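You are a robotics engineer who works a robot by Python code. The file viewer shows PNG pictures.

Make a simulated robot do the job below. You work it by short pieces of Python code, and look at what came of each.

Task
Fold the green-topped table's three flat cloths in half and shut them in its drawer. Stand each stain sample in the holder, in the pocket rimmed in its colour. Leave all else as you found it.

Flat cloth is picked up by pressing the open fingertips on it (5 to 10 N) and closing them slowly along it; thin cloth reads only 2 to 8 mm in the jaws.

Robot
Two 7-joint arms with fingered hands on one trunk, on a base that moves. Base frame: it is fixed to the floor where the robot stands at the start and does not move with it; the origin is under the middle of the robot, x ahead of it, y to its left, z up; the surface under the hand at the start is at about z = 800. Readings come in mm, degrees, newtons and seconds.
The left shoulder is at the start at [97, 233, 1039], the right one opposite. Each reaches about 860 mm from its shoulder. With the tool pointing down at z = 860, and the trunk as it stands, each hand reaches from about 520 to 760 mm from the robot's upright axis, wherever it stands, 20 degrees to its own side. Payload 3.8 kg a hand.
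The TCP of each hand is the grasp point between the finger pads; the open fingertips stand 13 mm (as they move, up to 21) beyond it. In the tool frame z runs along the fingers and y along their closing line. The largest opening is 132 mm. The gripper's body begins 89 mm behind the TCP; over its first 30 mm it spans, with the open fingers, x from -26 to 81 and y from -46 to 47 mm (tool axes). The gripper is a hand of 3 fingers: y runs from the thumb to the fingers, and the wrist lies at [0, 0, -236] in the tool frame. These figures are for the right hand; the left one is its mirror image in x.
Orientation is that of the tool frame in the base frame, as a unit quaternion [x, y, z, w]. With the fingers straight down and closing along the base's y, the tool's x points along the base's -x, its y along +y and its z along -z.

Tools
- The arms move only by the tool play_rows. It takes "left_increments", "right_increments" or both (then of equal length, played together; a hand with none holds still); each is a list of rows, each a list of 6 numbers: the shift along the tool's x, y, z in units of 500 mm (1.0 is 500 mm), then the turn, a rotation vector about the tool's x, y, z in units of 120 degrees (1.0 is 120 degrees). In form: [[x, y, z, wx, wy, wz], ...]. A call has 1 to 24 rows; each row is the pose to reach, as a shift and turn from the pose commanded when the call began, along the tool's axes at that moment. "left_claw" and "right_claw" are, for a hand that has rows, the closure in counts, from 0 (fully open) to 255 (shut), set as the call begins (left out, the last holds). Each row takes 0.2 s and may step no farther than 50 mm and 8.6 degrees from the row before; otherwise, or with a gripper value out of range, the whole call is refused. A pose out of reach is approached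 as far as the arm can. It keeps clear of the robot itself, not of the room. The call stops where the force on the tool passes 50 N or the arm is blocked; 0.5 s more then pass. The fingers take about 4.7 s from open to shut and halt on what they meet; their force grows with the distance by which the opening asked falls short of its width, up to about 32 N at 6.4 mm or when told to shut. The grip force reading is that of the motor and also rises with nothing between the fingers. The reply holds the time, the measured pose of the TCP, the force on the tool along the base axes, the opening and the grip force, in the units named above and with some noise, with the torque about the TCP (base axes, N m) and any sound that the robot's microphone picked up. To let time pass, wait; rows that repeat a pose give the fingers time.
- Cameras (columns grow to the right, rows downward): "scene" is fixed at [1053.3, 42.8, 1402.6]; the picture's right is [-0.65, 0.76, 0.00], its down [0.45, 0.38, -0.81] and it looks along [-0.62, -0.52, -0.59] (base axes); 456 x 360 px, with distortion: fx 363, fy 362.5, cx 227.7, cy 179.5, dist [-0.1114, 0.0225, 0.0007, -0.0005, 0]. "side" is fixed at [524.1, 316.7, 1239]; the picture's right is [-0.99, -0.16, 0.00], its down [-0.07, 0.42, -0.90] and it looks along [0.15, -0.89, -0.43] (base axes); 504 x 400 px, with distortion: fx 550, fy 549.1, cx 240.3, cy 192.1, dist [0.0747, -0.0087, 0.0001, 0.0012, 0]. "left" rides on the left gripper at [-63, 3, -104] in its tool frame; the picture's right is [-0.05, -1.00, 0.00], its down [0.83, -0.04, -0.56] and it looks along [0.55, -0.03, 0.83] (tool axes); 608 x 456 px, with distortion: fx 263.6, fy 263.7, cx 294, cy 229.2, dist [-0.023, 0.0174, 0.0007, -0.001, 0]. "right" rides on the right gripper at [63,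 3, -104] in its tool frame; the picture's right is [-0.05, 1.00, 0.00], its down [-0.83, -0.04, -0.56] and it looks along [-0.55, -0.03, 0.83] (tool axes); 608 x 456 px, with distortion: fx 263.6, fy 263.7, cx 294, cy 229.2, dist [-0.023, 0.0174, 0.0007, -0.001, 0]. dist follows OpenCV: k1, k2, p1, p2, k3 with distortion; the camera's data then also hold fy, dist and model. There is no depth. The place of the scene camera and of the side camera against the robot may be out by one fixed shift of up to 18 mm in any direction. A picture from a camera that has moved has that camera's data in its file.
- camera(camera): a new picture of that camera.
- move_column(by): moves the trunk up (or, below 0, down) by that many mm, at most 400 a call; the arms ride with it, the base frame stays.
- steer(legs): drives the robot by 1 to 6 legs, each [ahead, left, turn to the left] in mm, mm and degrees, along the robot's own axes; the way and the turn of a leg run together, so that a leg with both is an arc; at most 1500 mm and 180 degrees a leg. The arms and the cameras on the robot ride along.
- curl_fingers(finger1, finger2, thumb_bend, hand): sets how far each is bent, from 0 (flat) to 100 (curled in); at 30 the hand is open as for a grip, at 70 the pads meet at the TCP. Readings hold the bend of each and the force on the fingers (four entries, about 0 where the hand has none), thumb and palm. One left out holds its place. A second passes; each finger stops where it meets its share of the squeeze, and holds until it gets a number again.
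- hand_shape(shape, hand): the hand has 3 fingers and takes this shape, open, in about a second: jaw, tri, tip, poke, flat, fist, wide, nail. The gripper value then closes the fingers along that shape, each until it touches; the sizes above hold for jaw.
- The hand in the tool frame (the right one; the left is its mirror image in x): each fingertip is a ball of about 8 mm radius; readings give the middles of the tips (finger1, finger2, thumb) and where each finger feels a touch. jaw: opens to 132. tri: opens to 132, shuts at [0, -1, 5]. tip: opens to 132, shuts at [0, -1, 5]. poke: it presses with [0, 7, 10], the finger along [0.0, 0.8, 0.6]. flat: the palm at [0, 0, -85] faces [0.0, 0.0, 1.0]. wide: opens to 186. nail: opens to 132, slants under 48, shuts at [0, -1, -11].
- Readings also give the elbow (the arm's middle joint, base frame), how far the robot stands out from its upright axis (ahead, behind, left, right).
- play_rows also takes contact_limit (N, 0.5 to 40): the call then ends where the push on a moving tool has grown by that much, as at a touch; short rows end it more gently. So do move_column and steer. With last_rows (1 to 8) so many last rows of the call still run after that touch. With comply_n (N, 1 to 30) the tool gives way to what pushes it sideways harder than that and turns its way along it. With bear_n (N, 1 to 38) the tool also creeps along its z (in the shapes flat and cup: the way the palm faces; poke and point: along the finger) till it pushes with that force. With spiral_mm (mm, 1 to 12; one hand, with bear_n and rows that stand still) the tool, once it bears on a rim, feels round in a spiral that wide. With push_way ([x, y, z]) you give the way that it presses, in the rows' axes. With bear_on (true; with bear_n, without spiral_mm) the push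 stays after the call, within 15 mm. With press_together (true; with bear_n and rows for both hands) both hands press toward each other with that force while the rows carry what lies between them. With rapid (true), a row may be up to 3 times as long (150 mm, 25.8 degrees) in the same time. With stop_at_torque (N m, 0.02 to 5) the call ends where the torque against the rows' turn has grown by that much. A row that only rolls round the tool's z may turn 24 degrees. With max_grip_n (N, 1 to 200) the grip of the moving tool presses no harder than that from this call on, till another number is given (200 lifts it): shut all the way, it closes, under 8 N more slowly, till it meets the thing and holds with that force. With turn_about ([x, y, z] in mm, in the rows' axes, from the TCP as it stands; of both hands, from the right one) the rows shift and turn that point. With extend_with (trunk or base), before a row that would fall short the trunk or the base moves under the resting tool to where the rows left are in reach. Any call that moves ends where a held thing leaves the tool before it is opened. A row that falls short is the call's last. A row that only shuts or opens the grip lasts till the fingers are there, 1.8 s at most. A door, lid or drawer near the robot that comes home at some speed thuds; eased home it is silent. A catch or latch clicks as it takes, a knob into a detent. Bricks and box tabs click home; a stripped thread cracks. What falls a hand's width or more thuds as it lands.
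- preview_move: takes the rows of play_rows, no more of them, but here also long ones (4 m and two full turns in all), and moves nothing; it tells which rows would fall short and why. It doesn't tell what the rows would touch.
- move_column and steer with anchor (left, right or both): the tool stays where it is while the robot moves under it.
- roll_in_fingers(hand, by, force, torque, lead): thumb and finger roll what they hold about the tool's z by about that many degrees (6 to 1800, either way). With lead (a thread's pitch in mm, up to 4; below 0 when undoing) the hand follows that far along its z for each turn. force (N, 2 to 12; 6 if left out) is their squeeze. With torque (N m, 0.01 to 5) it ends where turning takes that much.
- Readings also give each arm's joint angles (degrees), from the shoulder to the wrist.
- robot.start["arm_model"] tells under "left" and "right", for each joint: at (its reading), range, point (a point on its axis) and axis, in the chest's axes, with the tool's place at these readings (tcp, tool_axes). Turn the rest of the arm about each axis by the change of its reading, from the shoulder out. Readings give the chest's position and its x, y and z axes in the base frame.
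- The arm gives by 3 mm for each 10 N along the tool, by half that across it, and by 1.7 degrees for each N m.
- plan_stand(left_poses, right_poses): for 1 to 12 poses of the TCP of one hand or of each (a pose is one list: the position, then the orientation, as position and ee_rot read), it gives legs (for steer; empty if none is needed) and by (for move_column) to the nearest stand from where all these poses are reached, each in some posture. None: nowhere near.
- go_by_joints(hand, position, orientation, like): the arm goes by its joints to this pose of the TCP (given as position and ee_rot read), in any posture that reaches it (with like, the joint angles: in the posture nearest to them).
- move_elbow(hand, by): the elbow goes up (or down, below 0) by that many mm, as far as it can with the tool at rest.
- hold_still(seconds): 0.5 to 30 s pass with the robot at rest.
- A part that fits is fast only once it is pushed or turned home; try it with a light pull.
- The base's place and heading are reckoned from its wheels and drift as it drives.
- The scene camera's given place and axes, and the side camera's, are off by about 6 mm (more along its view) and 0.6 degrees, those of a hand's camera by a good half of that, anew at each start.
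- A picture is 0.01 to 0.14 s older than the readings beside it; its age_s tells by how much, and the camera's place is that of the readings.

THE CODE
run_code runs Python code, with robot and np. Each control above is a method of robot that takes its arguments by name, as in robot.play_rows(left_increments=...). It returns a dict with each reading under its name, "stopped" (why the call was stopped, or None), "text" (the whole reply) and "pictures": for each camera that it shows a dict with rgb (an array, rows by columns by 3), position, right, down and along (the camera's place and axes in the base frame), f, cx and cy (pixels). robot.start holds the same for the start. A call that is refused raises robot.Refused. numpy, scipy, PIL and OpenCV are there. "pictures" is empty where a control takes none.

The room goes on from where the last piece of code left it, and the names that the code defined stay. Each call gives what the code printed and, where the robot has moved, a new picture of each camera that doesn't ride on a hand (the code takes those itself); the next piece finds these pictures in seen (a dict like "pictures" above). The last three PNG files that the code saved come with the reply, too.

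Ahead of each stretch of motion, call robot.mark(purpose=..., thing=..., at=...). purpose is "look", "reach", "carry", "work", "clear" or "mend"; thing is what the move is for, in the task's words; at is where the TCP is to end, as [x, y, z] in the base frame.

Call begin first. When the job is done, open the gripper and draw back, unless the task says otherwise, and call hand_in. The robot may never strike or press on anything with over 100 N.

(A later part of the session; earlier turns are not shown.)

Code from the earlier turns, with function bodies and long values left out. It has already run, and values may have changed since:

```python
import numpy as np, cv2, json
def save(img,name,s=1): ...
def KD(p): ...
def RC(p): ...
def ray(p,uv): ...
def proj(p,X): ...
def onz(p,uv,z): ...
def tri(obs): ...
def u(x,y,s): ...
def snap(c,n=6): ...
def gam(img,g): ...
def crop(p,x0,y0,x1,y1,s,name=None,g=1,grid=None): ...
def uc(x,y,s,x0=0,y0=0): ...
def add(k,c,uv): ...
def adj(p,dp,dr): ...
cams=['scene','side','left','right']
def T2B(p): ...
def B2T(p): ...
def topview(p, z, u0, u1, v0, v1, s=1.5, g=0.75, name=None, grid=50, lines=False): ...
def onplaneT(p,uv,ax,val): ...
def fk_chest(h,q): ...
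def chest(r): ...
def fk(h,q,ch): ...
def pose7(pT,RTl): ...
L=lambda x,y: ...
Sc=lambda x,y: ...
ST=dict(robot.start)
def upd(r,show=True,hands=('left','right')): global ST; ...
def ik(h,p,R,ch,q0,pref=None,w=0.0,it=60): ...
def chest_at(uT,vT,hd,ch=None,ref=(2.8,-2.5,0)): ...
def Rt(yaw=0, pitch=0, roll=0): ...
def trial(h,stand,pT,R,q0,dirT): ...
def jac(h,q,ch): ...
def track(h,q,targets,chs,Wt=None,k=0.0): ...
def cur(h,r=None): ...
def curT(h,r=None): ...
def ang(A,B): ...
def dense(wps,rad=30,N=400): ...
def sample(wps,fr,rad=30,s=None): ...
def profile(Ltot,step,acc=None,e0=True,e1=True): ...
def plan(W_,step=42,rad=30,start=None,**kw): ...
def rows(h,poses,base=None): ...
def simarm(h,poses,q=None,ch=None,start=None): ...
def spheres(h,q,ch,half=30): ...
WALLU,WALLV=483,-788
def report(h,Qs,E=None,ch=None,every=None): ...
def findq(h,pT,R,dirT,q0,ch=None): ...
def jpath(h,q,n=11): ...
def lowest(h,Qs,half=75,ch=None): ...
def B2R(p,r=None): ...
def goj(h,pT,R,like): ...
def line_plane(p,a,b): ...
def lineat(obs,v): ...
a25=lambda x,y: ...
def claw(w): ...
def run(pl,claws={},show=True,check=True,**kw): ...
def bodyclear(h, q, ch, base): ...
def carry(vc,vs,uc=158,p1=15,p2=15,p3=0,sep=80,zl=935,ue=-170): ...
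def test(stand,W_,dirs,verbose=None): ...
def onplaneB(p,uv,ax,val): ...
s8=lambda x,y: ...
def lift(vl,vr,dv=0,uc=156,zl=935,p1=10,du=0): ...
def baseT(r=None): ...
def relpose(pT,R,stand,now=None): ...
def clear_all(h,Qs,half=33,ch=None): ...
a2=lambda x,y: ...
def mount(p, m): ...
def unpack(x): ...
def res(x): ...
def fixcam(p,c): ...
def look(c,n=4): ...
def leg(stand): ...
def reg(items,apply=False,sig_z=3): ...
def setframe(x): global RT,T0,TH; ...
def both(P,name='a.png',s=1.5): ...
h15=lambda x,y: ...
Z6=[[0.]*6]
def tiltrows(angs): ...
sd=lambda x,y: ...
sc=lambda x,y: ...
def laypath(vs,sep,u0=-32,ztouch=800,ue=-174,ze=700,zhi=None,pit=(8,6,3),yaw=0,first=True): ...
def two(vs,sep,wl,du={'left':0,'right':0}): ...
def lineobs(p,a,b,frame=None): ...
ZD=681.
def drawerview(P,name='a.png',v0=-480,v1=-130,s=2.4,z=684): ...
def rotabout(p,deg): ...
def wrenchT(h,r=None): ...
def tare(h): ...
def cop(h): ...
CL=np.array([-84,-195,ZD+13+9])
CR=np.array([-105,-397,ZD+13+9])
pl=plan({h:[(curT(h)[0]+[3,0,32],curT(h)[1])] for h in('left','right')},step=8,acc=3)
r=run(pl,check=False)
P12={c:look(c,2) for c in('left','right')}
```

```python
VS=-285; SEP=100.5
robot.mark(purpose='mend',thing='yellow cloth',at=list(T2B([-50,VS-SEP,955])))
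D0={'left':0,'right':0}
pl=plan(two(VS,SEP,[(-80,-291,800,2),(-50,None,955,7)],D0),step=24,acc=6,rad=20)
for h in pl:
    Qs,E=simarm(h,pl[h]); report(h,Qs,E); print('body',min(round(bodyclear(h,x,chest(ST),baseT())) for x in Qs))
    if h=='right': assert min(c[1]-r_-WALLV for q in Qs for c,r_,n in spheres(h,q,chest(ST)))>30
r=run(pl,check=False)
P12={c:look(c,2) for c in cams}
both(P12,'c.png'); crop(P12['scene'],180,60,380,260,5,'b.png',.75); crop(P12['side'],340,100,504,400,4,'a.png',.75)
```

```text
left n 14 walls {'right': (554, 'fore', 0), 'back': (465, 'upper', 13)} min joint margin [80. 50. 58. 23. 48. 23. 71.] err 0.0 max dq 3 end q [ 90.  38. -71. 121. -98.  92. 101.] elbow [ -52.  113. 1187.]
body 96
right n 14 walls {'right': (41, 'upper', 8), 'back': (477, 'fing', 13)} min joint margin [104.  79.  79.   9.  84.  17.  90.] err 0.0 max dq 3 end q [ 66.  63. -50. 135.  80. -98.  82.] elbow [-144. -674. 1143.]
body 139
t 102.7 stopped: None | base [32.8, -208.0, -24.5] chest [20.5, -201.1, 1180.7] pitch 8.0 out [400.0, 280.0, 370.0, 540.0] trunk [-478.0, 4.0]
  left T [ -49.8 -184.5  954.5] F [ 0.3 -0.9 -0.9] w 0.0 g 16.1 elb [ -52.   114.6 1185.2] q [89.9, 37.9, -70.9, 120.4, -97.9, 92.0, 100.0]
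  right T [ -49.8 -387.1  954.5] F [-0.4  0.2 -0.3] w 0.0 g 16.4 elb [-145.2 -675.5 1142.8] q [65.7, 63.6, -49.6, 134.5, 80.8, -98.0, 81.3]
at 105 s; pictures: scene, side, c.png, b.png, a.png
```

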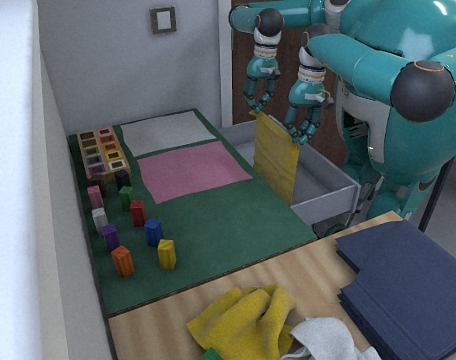

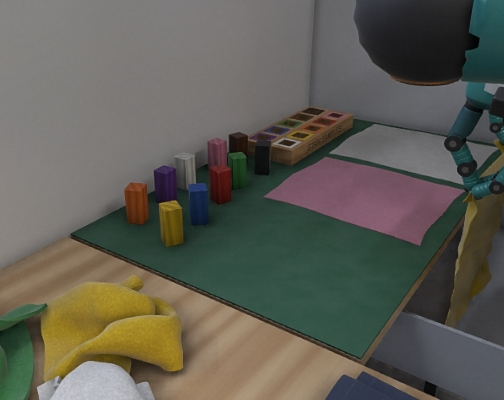

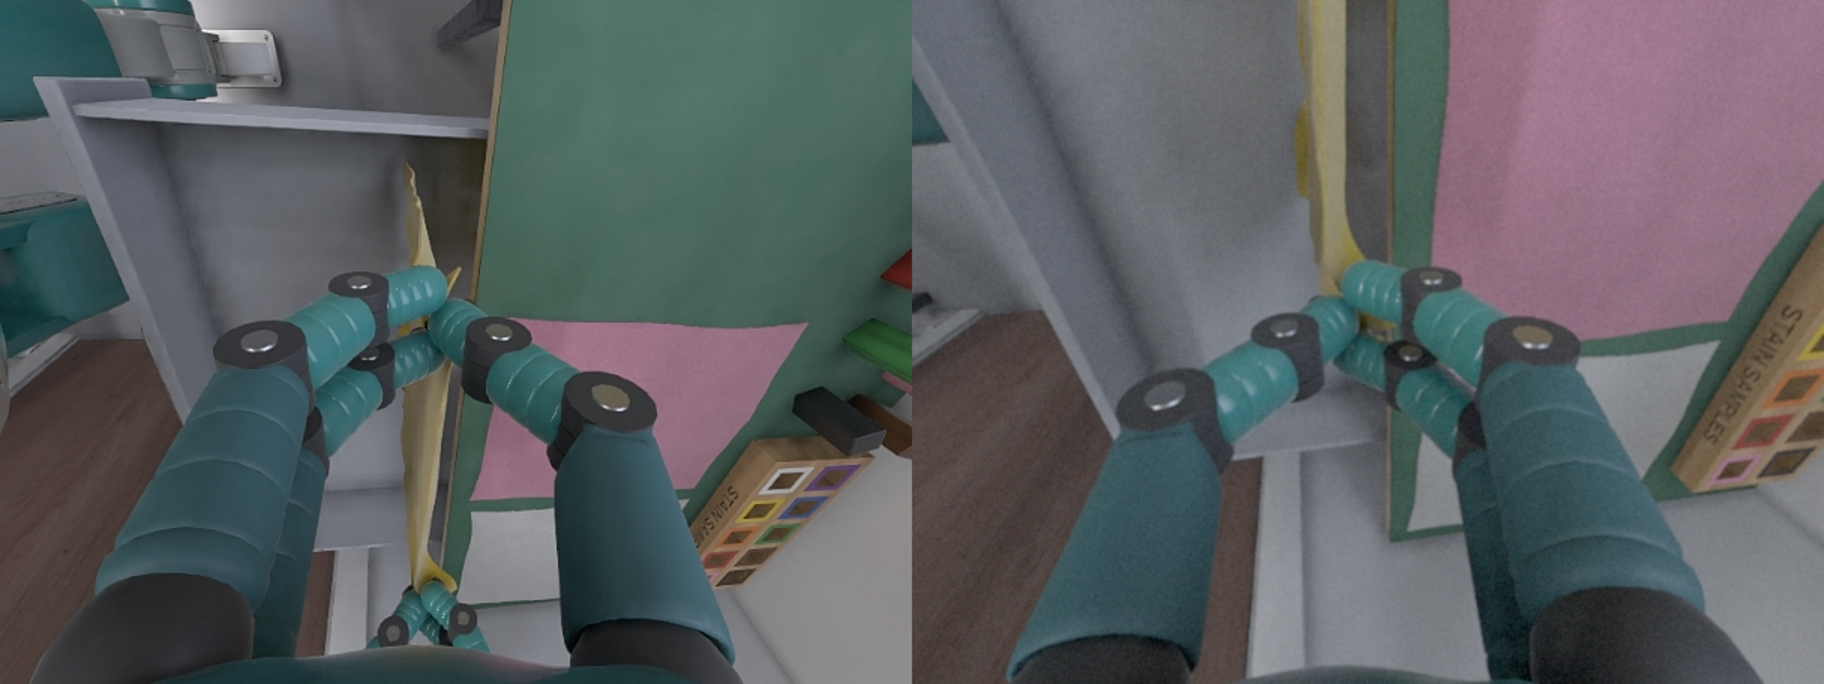

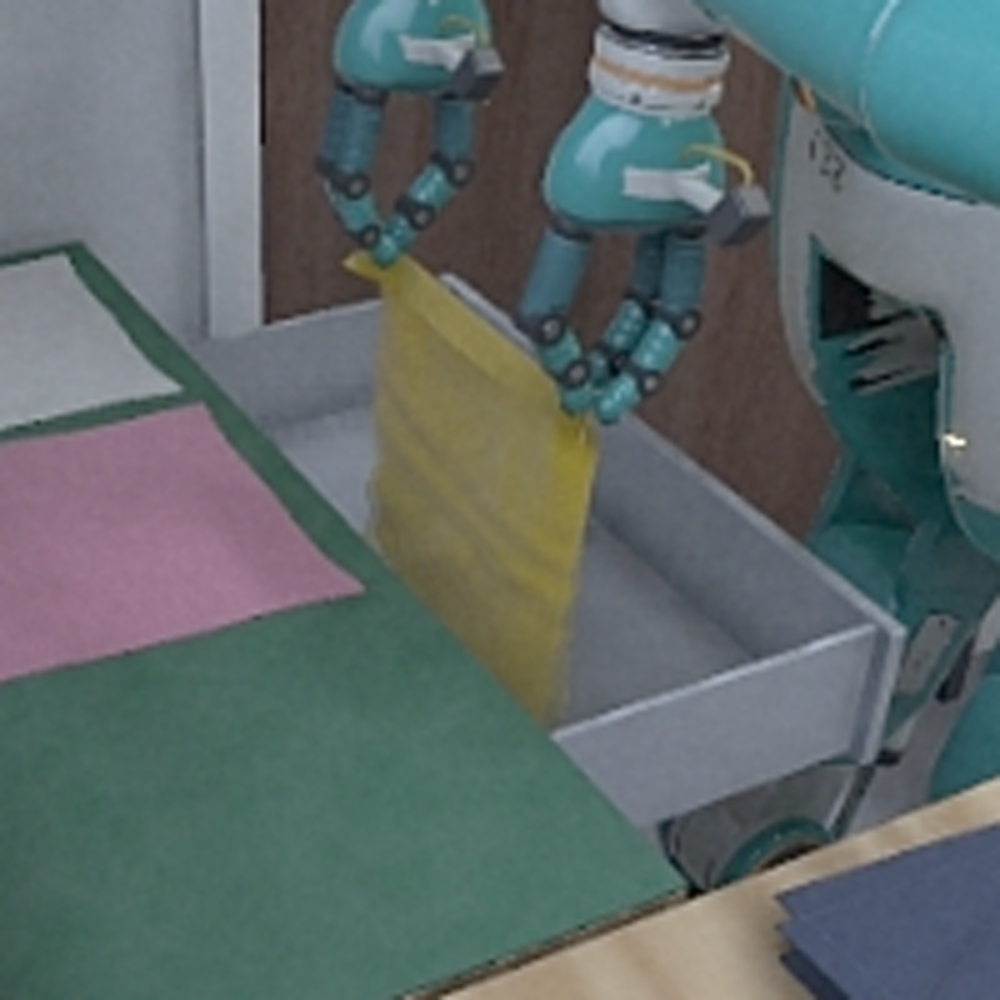

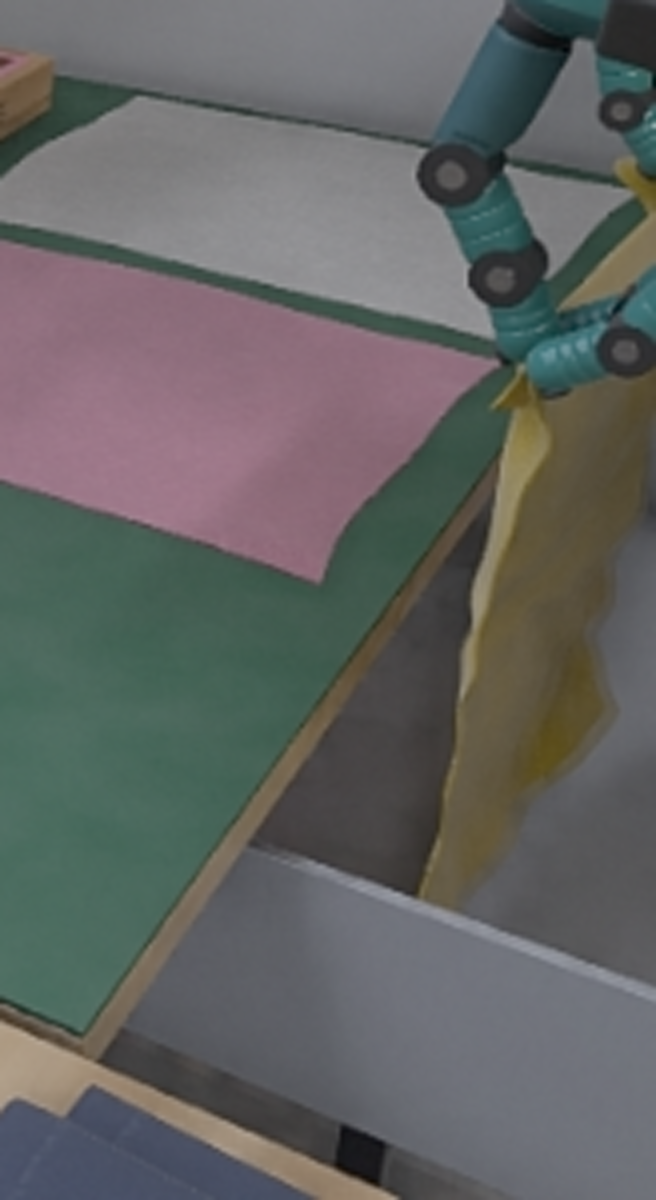

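```python
P12={c:look(c,3) for c in cams}
crop(P12['side'],420,160,504,340,7,'a.png',.75,grid=20); crop(P12['left'],230,80,340,420,4,'b.png',.7,grid=20); crop(P12['right'],220,0,330,240,5,'c.png',.6,grid=20)
for z in (681,700,720): print(z,proj(P12['side'],T2B([[-50,-402,z],[-50,-172,z]])).round(), proj(P12['left'],T2B([[-50,-402,z],[-50,-172,z]])).round(),proj(P12['right'],T2B([[-50,-402,z]])).round())
```

```text
681 [[479. 285.]
 [438. 366.]] [[270. 242.]
 [270.  99.]] [[270. 125.]]
700 [[481. 275.]
 [440. 355.]] [[271. 249.]
 [271. 102.]] [[271. 128.]]
720 [[483. 265.]
 [443. 343.]] [[271. 256.]
 [272. 104.]] [[271. 132.]]
at 105 s; pictures: a.png, b.png, c.png
```

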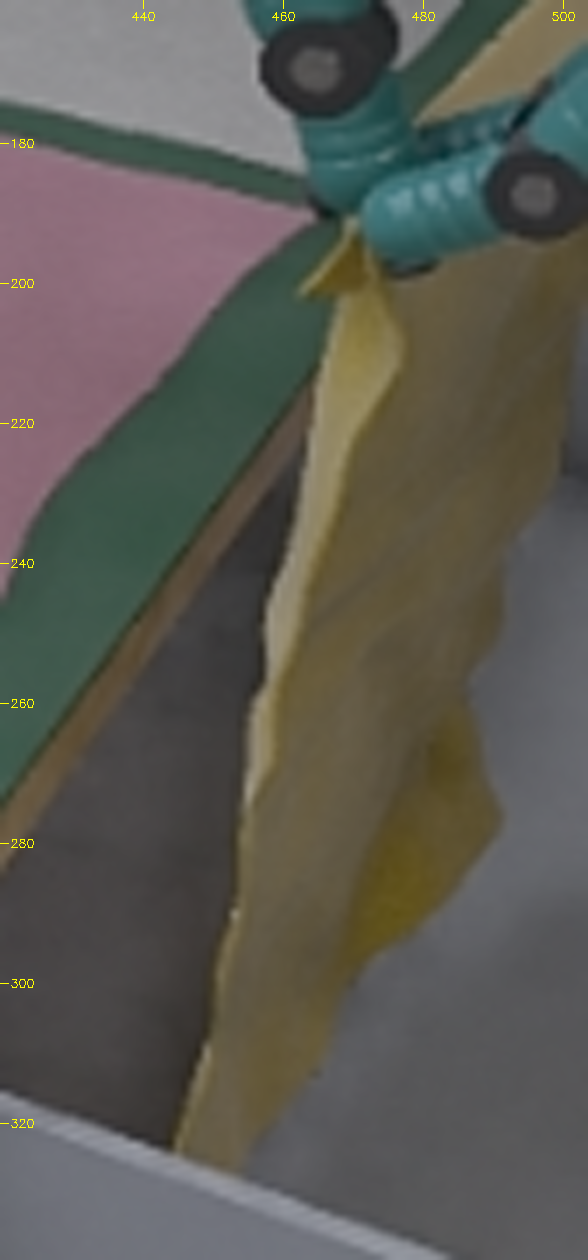

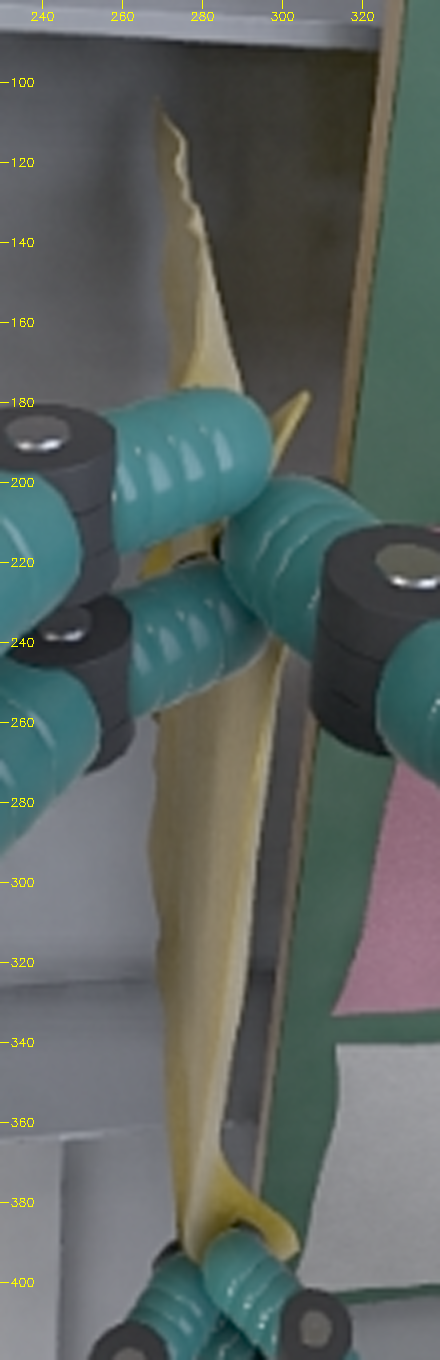

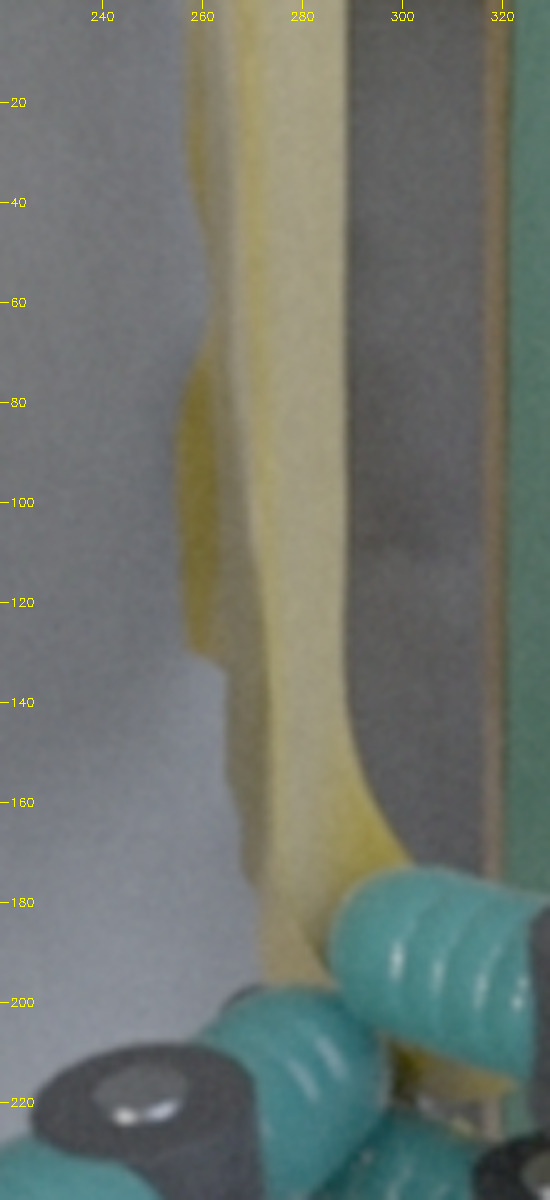

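```python
robot.mark(purpose='mend',thing='yellow cloth',at=list(T2B([-190,VS-SEP,810])))
pl=plan(two(VS,SEP,[(-32,None,950,4),(-68,None,925,-1),(-190,None,810,-16)],D0),step=17,acc=5,rad=8)
ok=True
for h in pl:
    Qs,E=simarm(h,pl[h]); report(h,Qs,E); b=min(round(bodyclear(h,x,chest(ST),baseT())) for x in Qs); print('body',b)
    w=min(c[1]-r_-WALLV for q in Qs for c,r_,n in spheres(h,q,chest(ST))); ok&=(w>28 and b>25 and E.max()<2)
tx=robot.preview_move(**{h+'_increments':rows(h,pl[h]) for h in pl})['text']; print(tx)
if ok and 'every row' in tx:
    r=run(pl,check=False)
    P12={c:look(c,2) for c in('left','right')}
    drawerview(P12,'b.png'); both(P12,'c.png')
```

```text
left n 17 walls {'right': (565, 'hand', 3), 'back': (462, 'fing', 2)} min joint margin [80. 54. 65. 23. 63. 23. 69.] err 0.0 max dq 2 end q [  71.   31.  -82.  120. -101.   83.  103.] elbow [ -77.  109. 1066.]
body 36
right n 17 walls {'right': (40, 'upper', 13), 'back': (462, 'fing', 2)} min joint margin [104.  81.  83.   9.  81.  17.  89.] err 0.0 max dq 3 end q [ 47.  58. -64. 135.  74. -92.  83.] elbow [-188. -678. 1052.]
body 88
every row is in reach
left fingertips at the last pose, as now bent (base frame): [[227.0, -260.0, 805.0], [218.0, -282.0, 805.0], [232.0, -276.0, 804.0]]
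right fingertips at the last pose, as now bent (base frame): [[152.0, -447.0, 802.0], [138.0, -467.0, 805.0], [137.0, -454.0, 807.0]]
t 108.7 stopped: None | base [32.8, -208.0, -24.5] chest [20.7, -201.3, 1180.5] pitch 8.1 out [390.0, 280.0, 380.0, 540.0] trunk [-478.0, 4.0]
  left T [-189.1 -183.9  809.3] F [ 0.2 -0.8 -0.9] w 0.0 g 15.8 elb [ -75.4  108.1 1068.9] q [72.0, 30.8, -83.0, 120.7, -101.0, 82.8, 103.7]
  right T [-189.1 -384.8  810.1] F [-0.5 -0.2 -0.2] w 0.0 g 15.8 elb [-188.2 -677.6 1051. ] q [47.0, 58.2, -63.1, 135.2, 74.3, -92.2, 83.0]
at 109 s; pictures: scene, side, b.png, c.png
```

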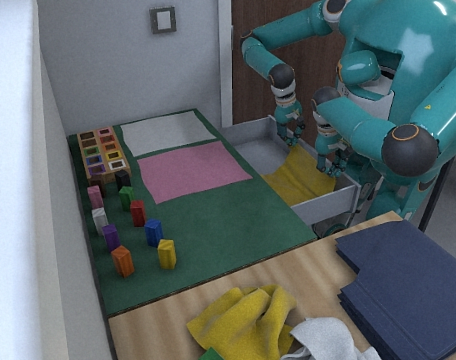

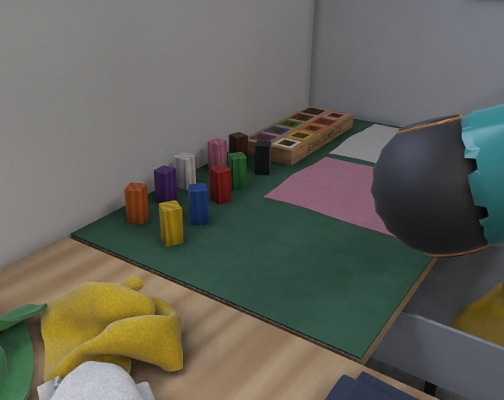

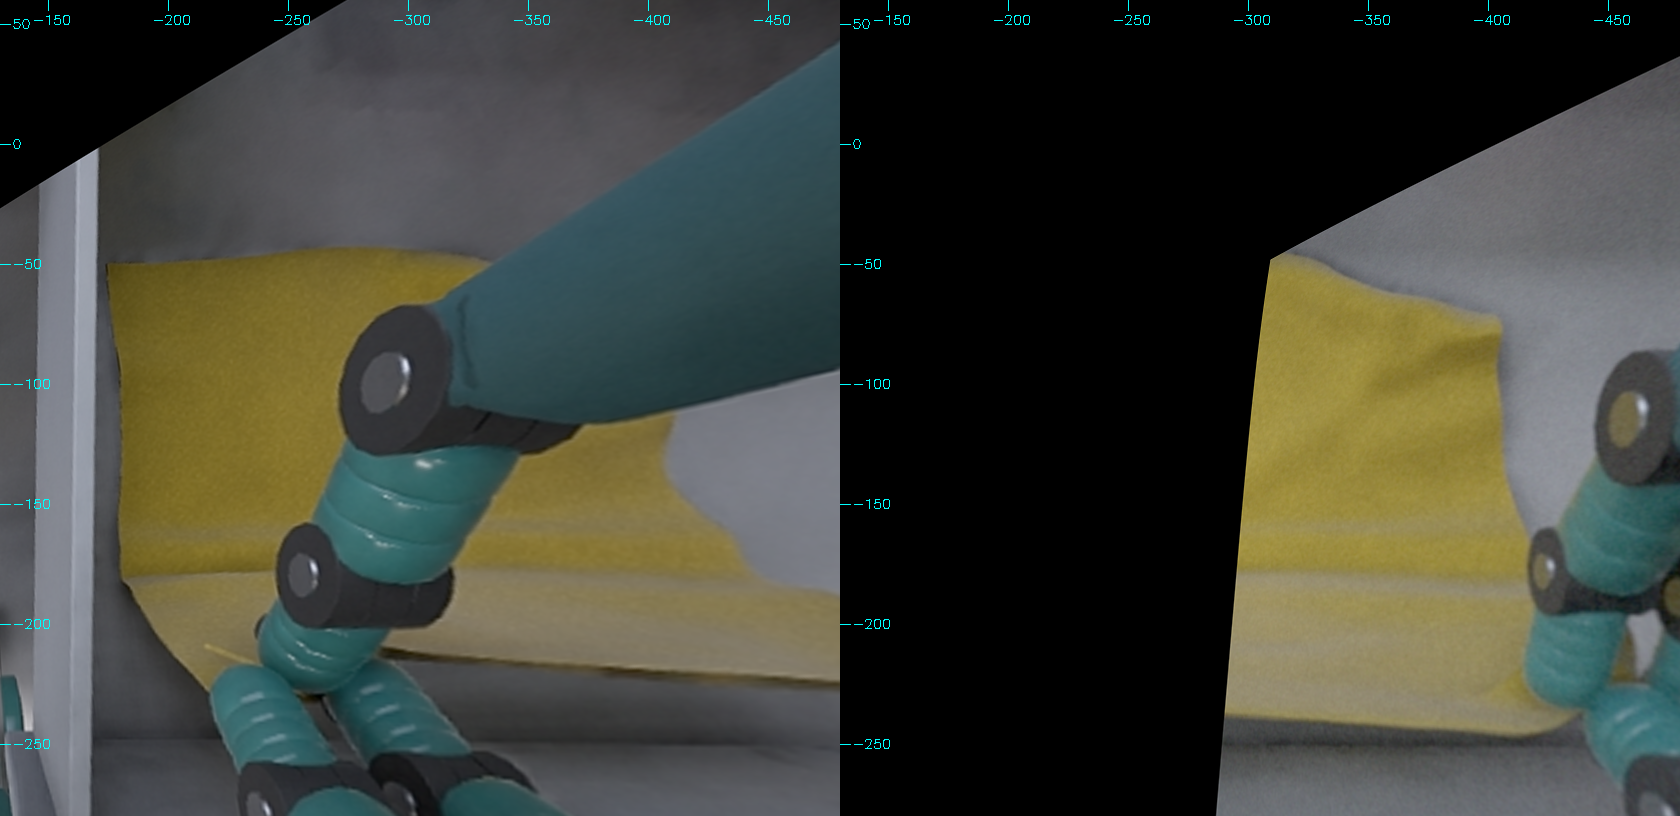

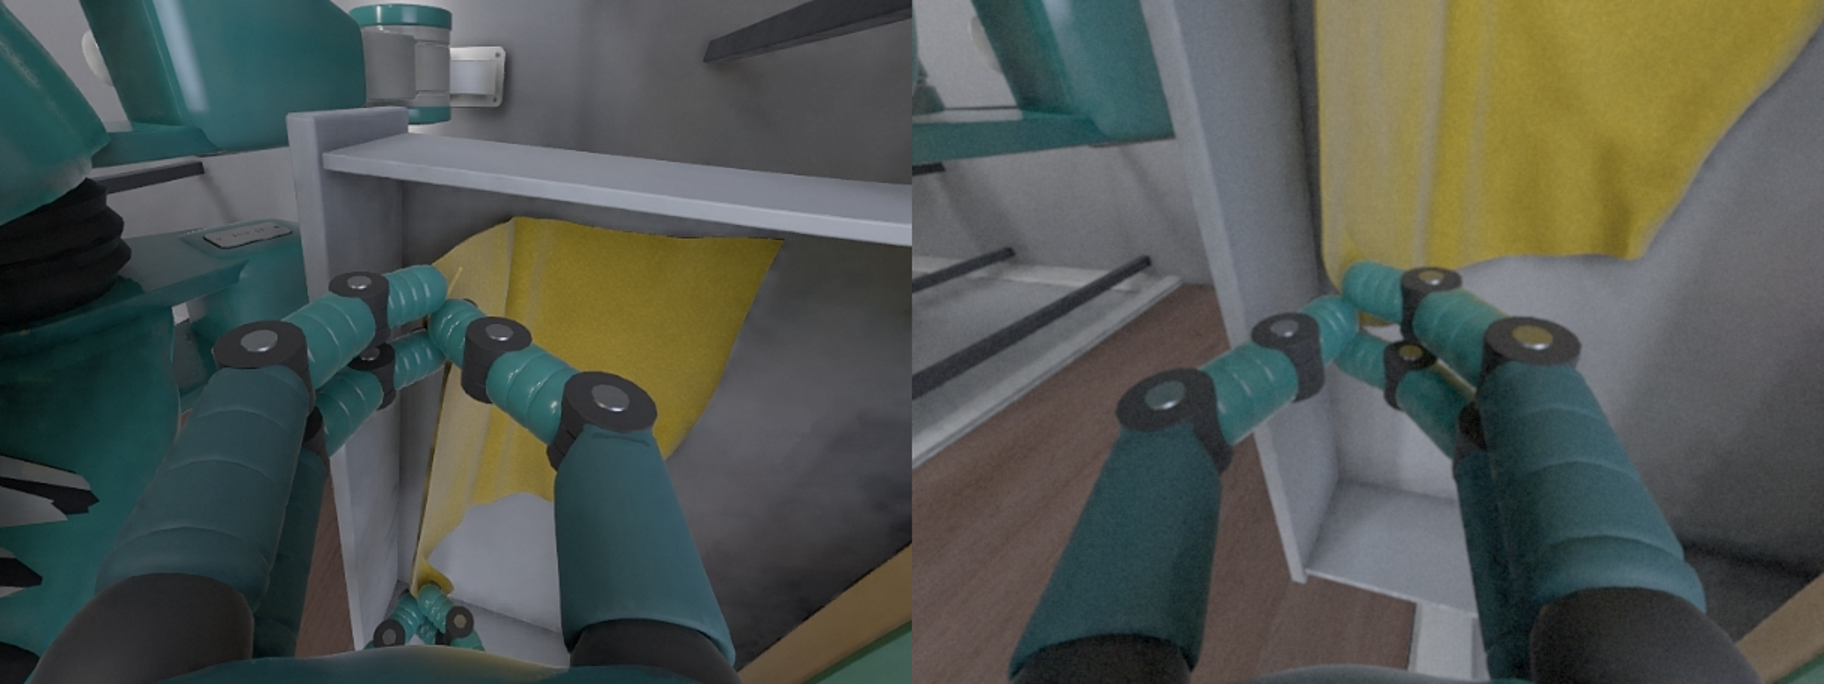

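```python
robot.mark(purpose='mend',thing='yellow cloth',at=list(T2B([-26,VS-SEP,945])))
pl=plan(two(VS,SEP,[(-70,None,925,-1),(-27,None,945,3)],D0),step=20,acc=5,rad=15)
r=run(pl)
P12={c:look(c,3) for c in cams}
P12={c:look(c,2) for c in cams}
crop(P12['side'],400,160,504,340,7,'a.png',.75,grid=20); crop(P12['left'],230,80,340,420,4,'b.png',.7,grid=20); crop(P12['right'],220,0,330,240,5,'c.png',.6,grid=20)
for z in (681,700,720): print(z,proj(P12['side'],T2B([[-27,-402,z],[-27,-172,z]])).round(), proj(P12['left'],T2B([[-27,-402,z],[-27,-172,z]])).round(),proj(P12['right'],T2B([[-27,-402,z]])).round())
```

```text
left n 15 walls {'right': (565, 'fore', 0), 'back': (450, 'fing', 14)} min joint margin [81. 54. 64. 23. 63. 24. 68.] err 0.0 max dq 2 end q [ 89.  38. -71. 113. -95.  91.  93.] elbow [ -52.  114. 1180.]
right n 15 walls {'right': (40, 'upper', 0), 'back': (450, 'fing', 14)} min joint margin [104.  81.  84.   8.  81.  16.  89.] err 0.0 max dq 2 end q [ 66.  61. -51. 126.  82. -99.  76.] elbow [-136. -665. 1136.]
t 112.2 stopped: None | base [32.8, -207.9, -24.5] chest [21.1, -201.6, 1180.2] pitch 8.3 out [420.0, 280.0, 370.0, 530.0] trunk [-478.0, 4.0]
  left T [ -26.4 -184.2  944.1] F [ 0.2 -0.5 -0.7] w 0.0 g 15.9 elb [ -51.6  113.6 1178. ] q [89.0, 37.6, -71.1, 113.1, -95.7, 91.0, 93.3]
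  right T [ -26.9 -385.2  944.6] F [-0.7 -0.2 -0.3] w 0.0 g 16.0 elb [-135.1 -664.4 1137.9] q [67.1, 61.1, -51.4, 126.4, 82.3, -98.3, 76.4]
681 [[465. 280.]
 [421. 359.]] [[279. 246.]
 [283. 102.]] [[284. 125.]]
700 [[467. 271.]
 [423. 348.]] [[279. 253.]
 [283. 104.]] [[284. 129.]]
720 [[469. 261.]
 [425. 336.]] [[279. 261.]
 [284. 107.]] [[285. 133.]]
at 114 s; pictures: scene, side, a.png, b.png, c.png
```

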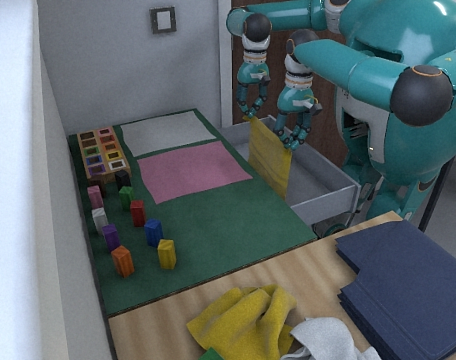

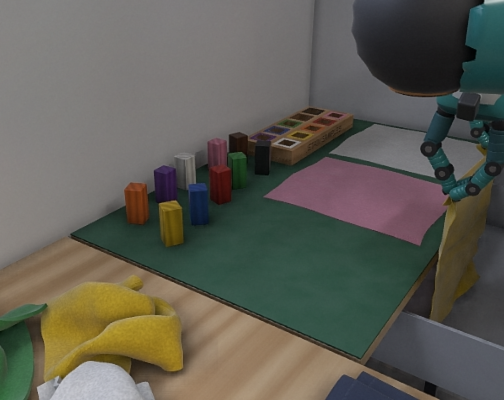

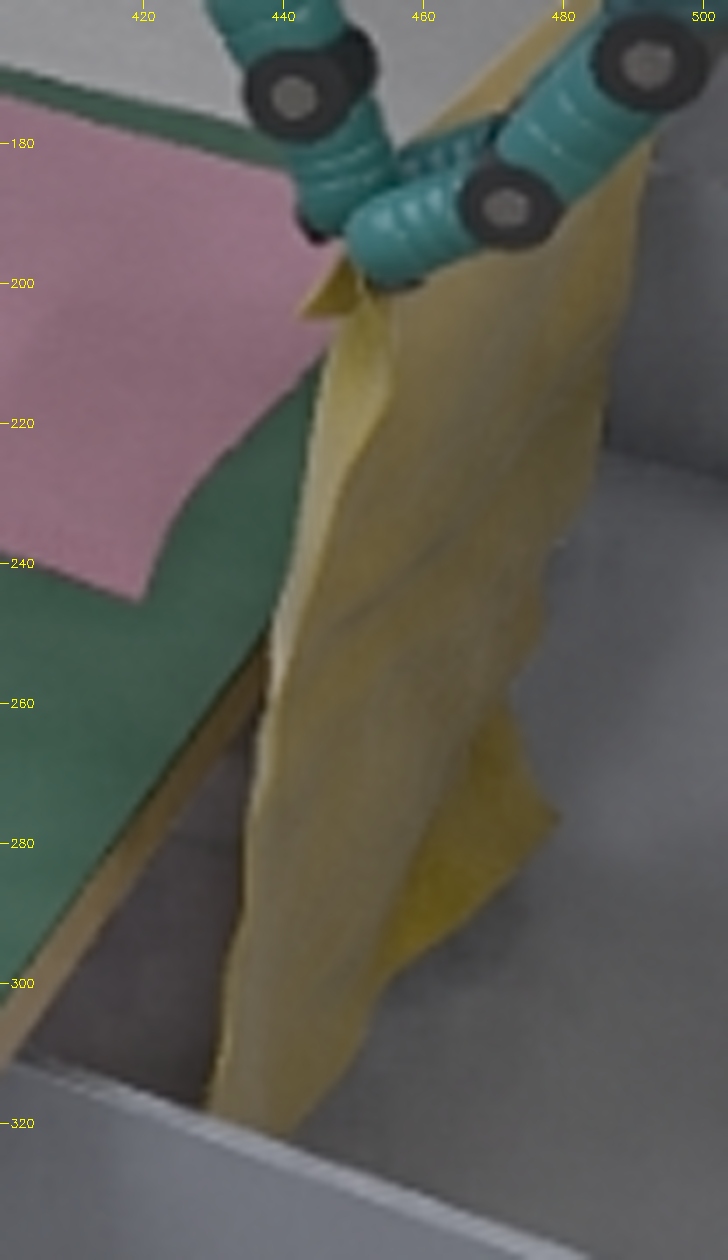

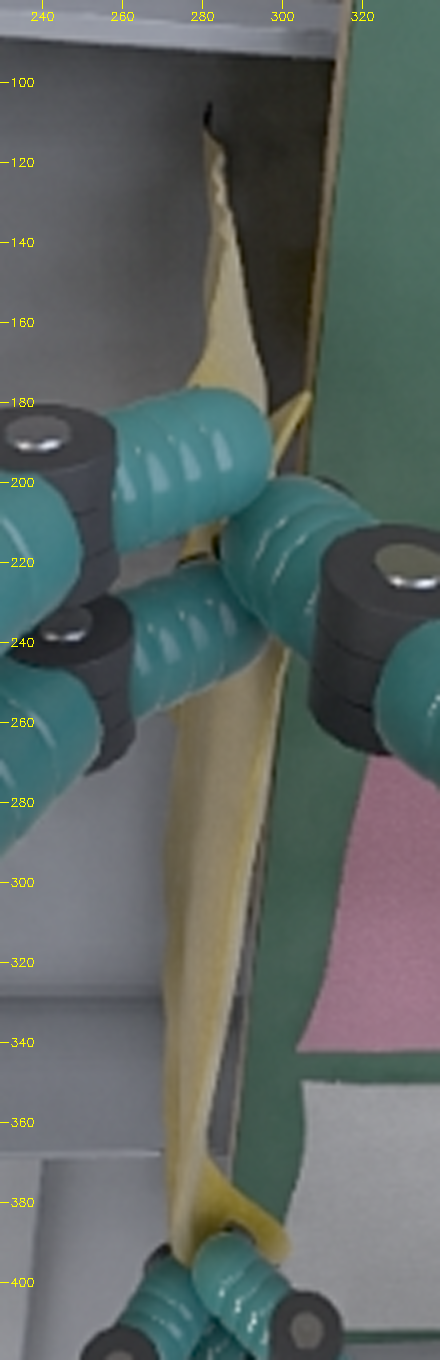

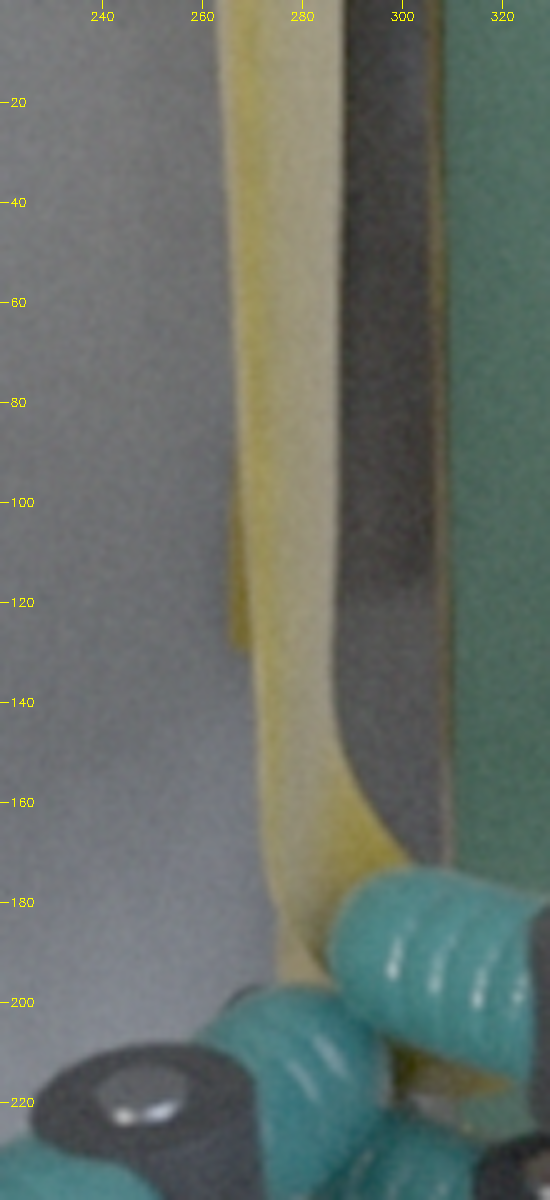

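```python
def chain(rowsuz,Lc=252,gap=10,tau=.08,drag=1.0,n=21):
    l=Lc/n; x=np.c_[np.zeros(n+1),-l*np.arange(n+1)]; xp=x.copy(); dt=.002; hand=np.zeros(2)
    T=np.arange(len(rowsuz)+1)*.2; Wp=np.r_[[[0,0]],rowsuz]
    for k in range(600):
        t=k*dt; aim=np.array([np.interp(t,T,Wp[:,0]),np.interp(t,T,Wp[:,1])]); hand+=(aim-hand)*dt/tau
        v=(x-xp)*(1-drag*dt); xp=x.copy(); x=x+v+[0,-9810*dt*dt]
        for it in range(25):
            x[0]=hand
            for par in(0,1):
                i=np.arange(par,n,2); d=x[i+1]-x[i]; L_=np.linalg.norm(d,axis=1,keepdims=True); c=d*(1-l/L_)/2
                x[i]+=c; x[i+1]-=c
        if x[-1,1]<-Lc-gap:
            d=x[-1]-x[-4]; return round(t,2),round(float(np.degrees(np.arctan2(d[0],-d[1]))),1),x[-1,0].round(),hand.round()
for rw in ([[-47,-8],[-88,-35],[-122,-70]],[[-47,-2],[-95,-16],[-128,-52]],[[-46,-18],[-86,-46],[-120,-80]],[[-70,-8],[-120,-40],[-145,-85]],[[-25,-2],[-72,-16],[-112,-45]],[[-90,-10],[-135,-55],[-155,-100]]):
    print(rw,[chain(np.array(rw,float),drag=d,gap=g) for d,g in((.5,7),(.5,13),(4,10))])
```

```text
[[-47, -8], [-88, -35], [-122, -70]] [(0.29, 20.7, np.float64(-2.0), array([-50., -12.])), (0.35, 25.7, np.float64(-17.0), array([-62., -19.])), (0.32, 19.6, np.float64(-4.0), array([-56., -16.]))]
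[[-47, -2], [-95, -16], [-128, -52]] [(0.39, 16.2, np.float64(-36.0), array([-74., -10.])), (0.43, 3.0, np.float64(-62.0), array([-84., -14.])), (0.43, 11.3, np.float64(-39.0), array([-84., -14.]))]
[[-46, -18], [-86, -46], [-120, -80]] [(0.15, 0.0, np.float64(-0.0), array([-20.,  -8.])), (0.25, 7.9, np.float64(-0.0), array([-39., -16.])), (0.2, 0.8, np.float64(-0.0), array([-30., -12.]))]
[[-70, -8], [-120, -40], [-145, -85]] [(0.35, 39.4, np.float64(-22.0), array([-86., -20.])), (0.37, 35.3, np.float64(-35.0), array([-92., -24.])), (0.36, 31.0, np.float64(-18.0), array([-89., -22.]))]
[[-25, -2], [-72, -16], [-112, -45]] [(0.37, 11.1, np.float64(-14.0), array([-48.,  -9.])), (0.44, 3.5, np.float64(-36.0), array([-64., -14.])), (0.43, 7.7, np.float64(-19.0), array([-61., -13.]))]
[[-90, -10], [-135, -55], [-155, -100]] [(0.35, 51.4, np.float64(-31.0), array([-104.,  -28.])), (0.37, 48.4, np.float64(-42.0), array([-108.,  -32.])), (0.35, 40.4, np.float64(-20.0), array([-105.,  -29.]))]
at 114 s; pictures: none, as the robot has not moved
```

```python
robot.mark(purpose='mend',thing='yellow cloth',at=list(T2B([-190,VS-SEP,810])))
seq=[(-68,-8,-3),(-116,-40,-9),(-143,-84,-13),(-158,-120,-15.5),(-163,-134,-16),(-163,-134,-16)]
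pl={h:[(np.array([-27+a,VS+s*SEP,944.5+b]),Rt(y,p_)) for a,b,p_ in seq] for h,s,y in(('left',1,180),('right',-1,0))}
def safe(pl,wmin=28,bmin=20):
    ok=True
    for h in pl:
        Qs,E=simarm(h,pl[h]); report(h,Qs,E); b=min(round(bodyclear(h,x,chest(ST),baseT())) for x in Qs); print('   body',b)
        w=min(c[1]-r_-WALLV for q in Qs for c,r_,n in spheres(h,q,chest(ST))); ok&=(w>wmin and b>bmin and E.max()<2)
    st=max(1,int(np.ceil(len(pl[h])/24)))
    tx=robot.preview_move(**{h+'_increments':rows(h,pl[h][::-1][::st][::-1]) for h in pl})['text']
    if 'every row' not in tx: print(tx); ok=False
    print('safe' if ok else 'NOT SAFE'); return ok
if safe(pl):
    r=run(pl,check=False,rapid=True)
    P12={c:look(c,2) for c in('left','right')}
    drawerview(P12,'b.png'); both(P12,'c.png')
```

```text
left n 6 walls {'right': (566, 'hand', 5), 'back': (465, 'upper', 0)} min joint margin [83. 54. 65. 20. 63. 24. 67.] err 0.0 max dq 5 end q [  72.   31.  -82.  121. -101.   83.  103.] elbow [ -75.  109. 1067.]
   body 35
right n 6 walls {'right': (38, 'upper', 2), 'back': (514, 'fing', 0)} min joint margin [106.  81.  83.   5.  76.  16.  85.] err 0.0 max dq 6 end q [ 48.  58. -64. 135.  75. -92.  83.] elbow [-186. -678. 1053.]
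   body 87
safe
t 115.2 stopped: None | base [32.8, -207.9, -24.5] chest [20.8, -201.5, 1180.4] pitch 8.2 out [390.0, 280.0, 380.0, 540.0] trunk [-478.0, 4.0]
  left T [-190.2 -185.2  811.2] F [ 0.4 -0.6 -0.5] w 0.0 g 16.1 elb [ -74.3  108.6 1068.9] q [72.2, 30.9, -82.8, 120.7, -100.4, 82.5, 103.6]
  right T [-189.9 -385.9  810.1] F [-0.5 -0.2 -0.3] w 0.0 g 16.1 elb [-187.4 -677.2 1051.9] q [47.4, 58.3, -63.6, 135.7, 73.8, -92.3, 83.7]
at 116 s; pictures: scene, side, b.png, c.png
```

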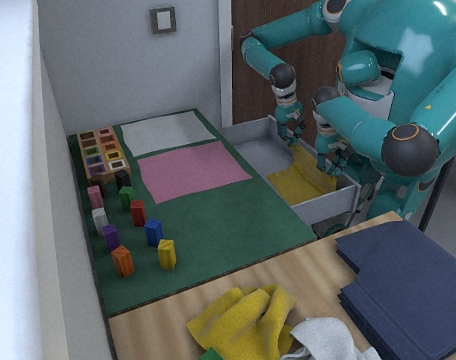

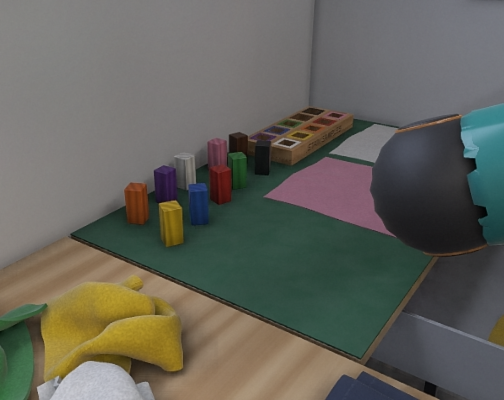

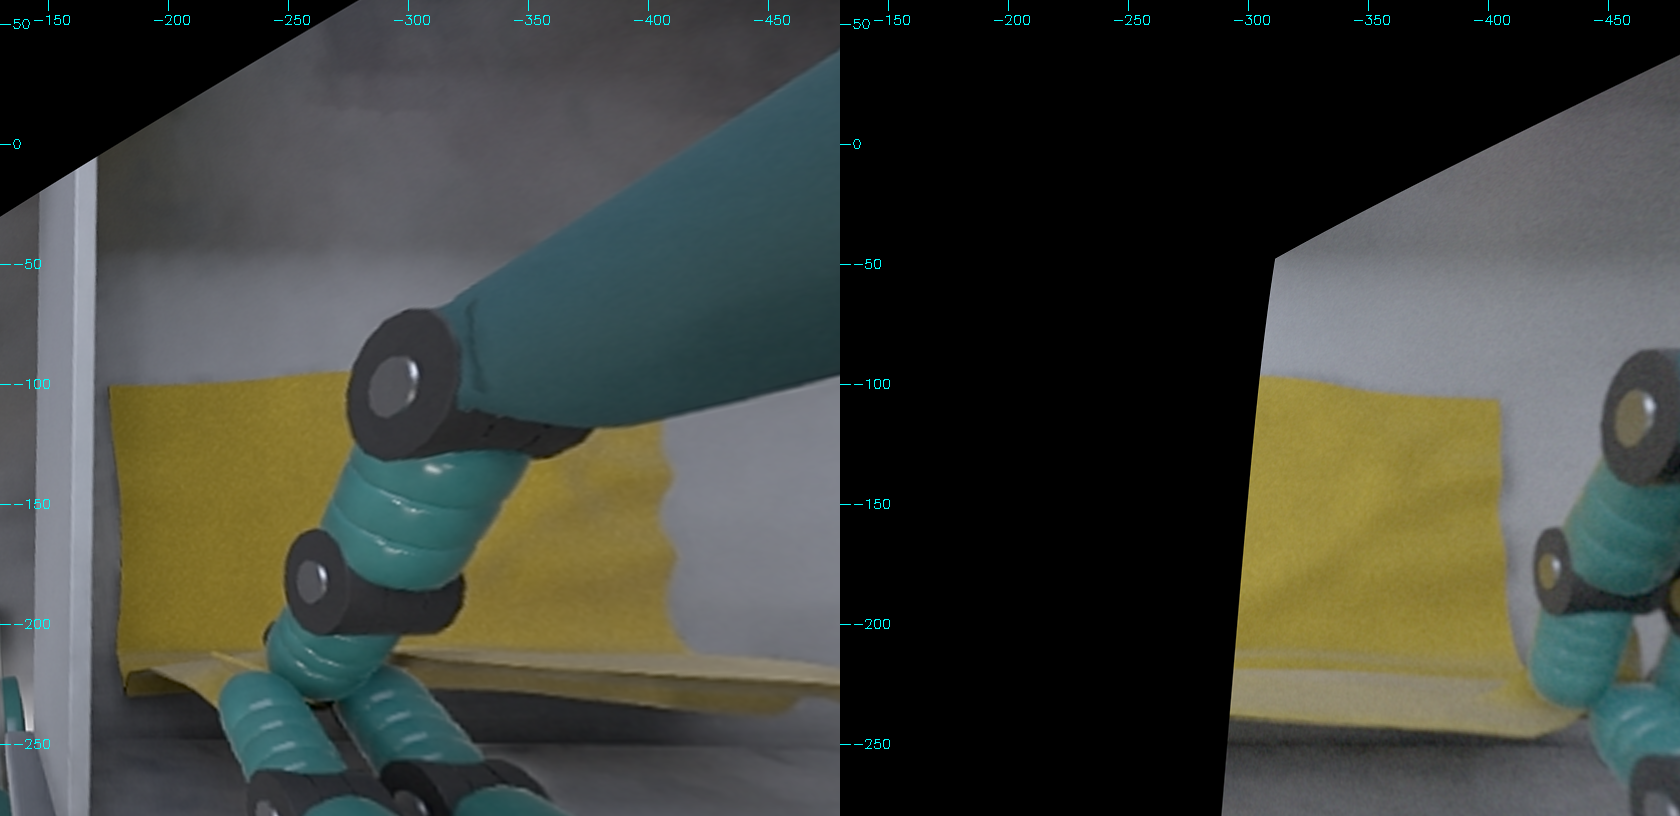

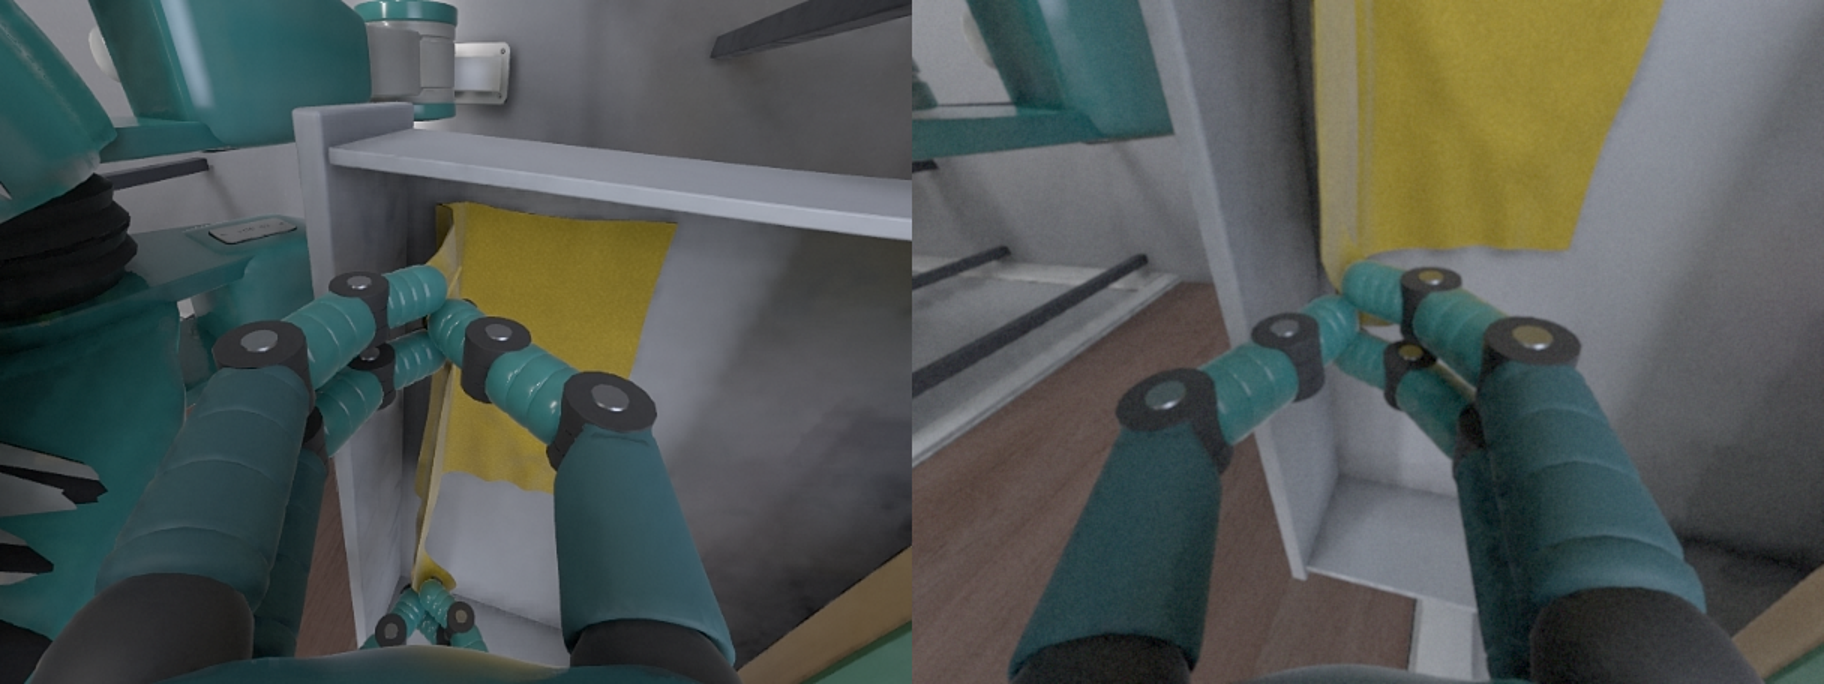

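```python
robot.mark(purpose='mend',thing='yellow cloth',at=list(T2B([-125,VS-SEP,700])))
D1={'left':2,'right':-3}
pl=plan(two(VS-3,SEP,[(-190,None,796,-14),(-168,None,768,-6),(-138,None,731,6),(-120,None,712,12),(-124,None,702,12)],D1),step=17,acc=5,rad=8)
if safe(pl):
    r=run(pl,check=False)
    P12={c:look(c,2) for c in('left','right')}
    drawerview(P12,'b.png'); both(P12,'c.png')
```

```text
left n 13 walls {'right': (562, 'hand', 2), 'back': (488, 'upper', 0)} min joint margin [98. 48. 49. 24. 24. 33. 59.] err 0.0 max dq 4 end q [  67.   25.  -98.  113. -140.   80.  113.] elbow [ -91.   86. 1025.]
   body 30
right n 13 walls {'right': (37, 'upper', 2), 'back': (556, 'fing', 10)} min joint margin [102.  77.  73.   8.  91.  23.  87.] err 0.0 max dq 5 end q [ 36.  54. -74. 129.  27. -80.  85.] elbow [-230. -675. 1001.]
   body 82
safe
t 118.4 stopped: None | base [32.8, -208.0, -24.5] chest [20.6, -201.2, 1180.5] pitch 8.1 out [380.0, 280.0, 360.0, 530.0] trunk [-478.0, 4.0]
  left T [-122.3 -188.4  702. ] F [-0.3 -0.8 -0.5] w 0.0 g 15.6 elb [ -92.1   87.6 1025.9] q [66.9, 24.8, -98.4, 113.5, -140.2, 79.5, 112.8]
  right T [-126.9 -388.   702.1] F [-0.5  0.3  0.3] w 0.0 g 16.7 elb [-232.4 -675.  1000. ] q [35.5, 54.4, -73.6, 128.8, 27.3, -79.8, 84.4]
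at 119 s; pictures: scene, side, b.png, c.png
```

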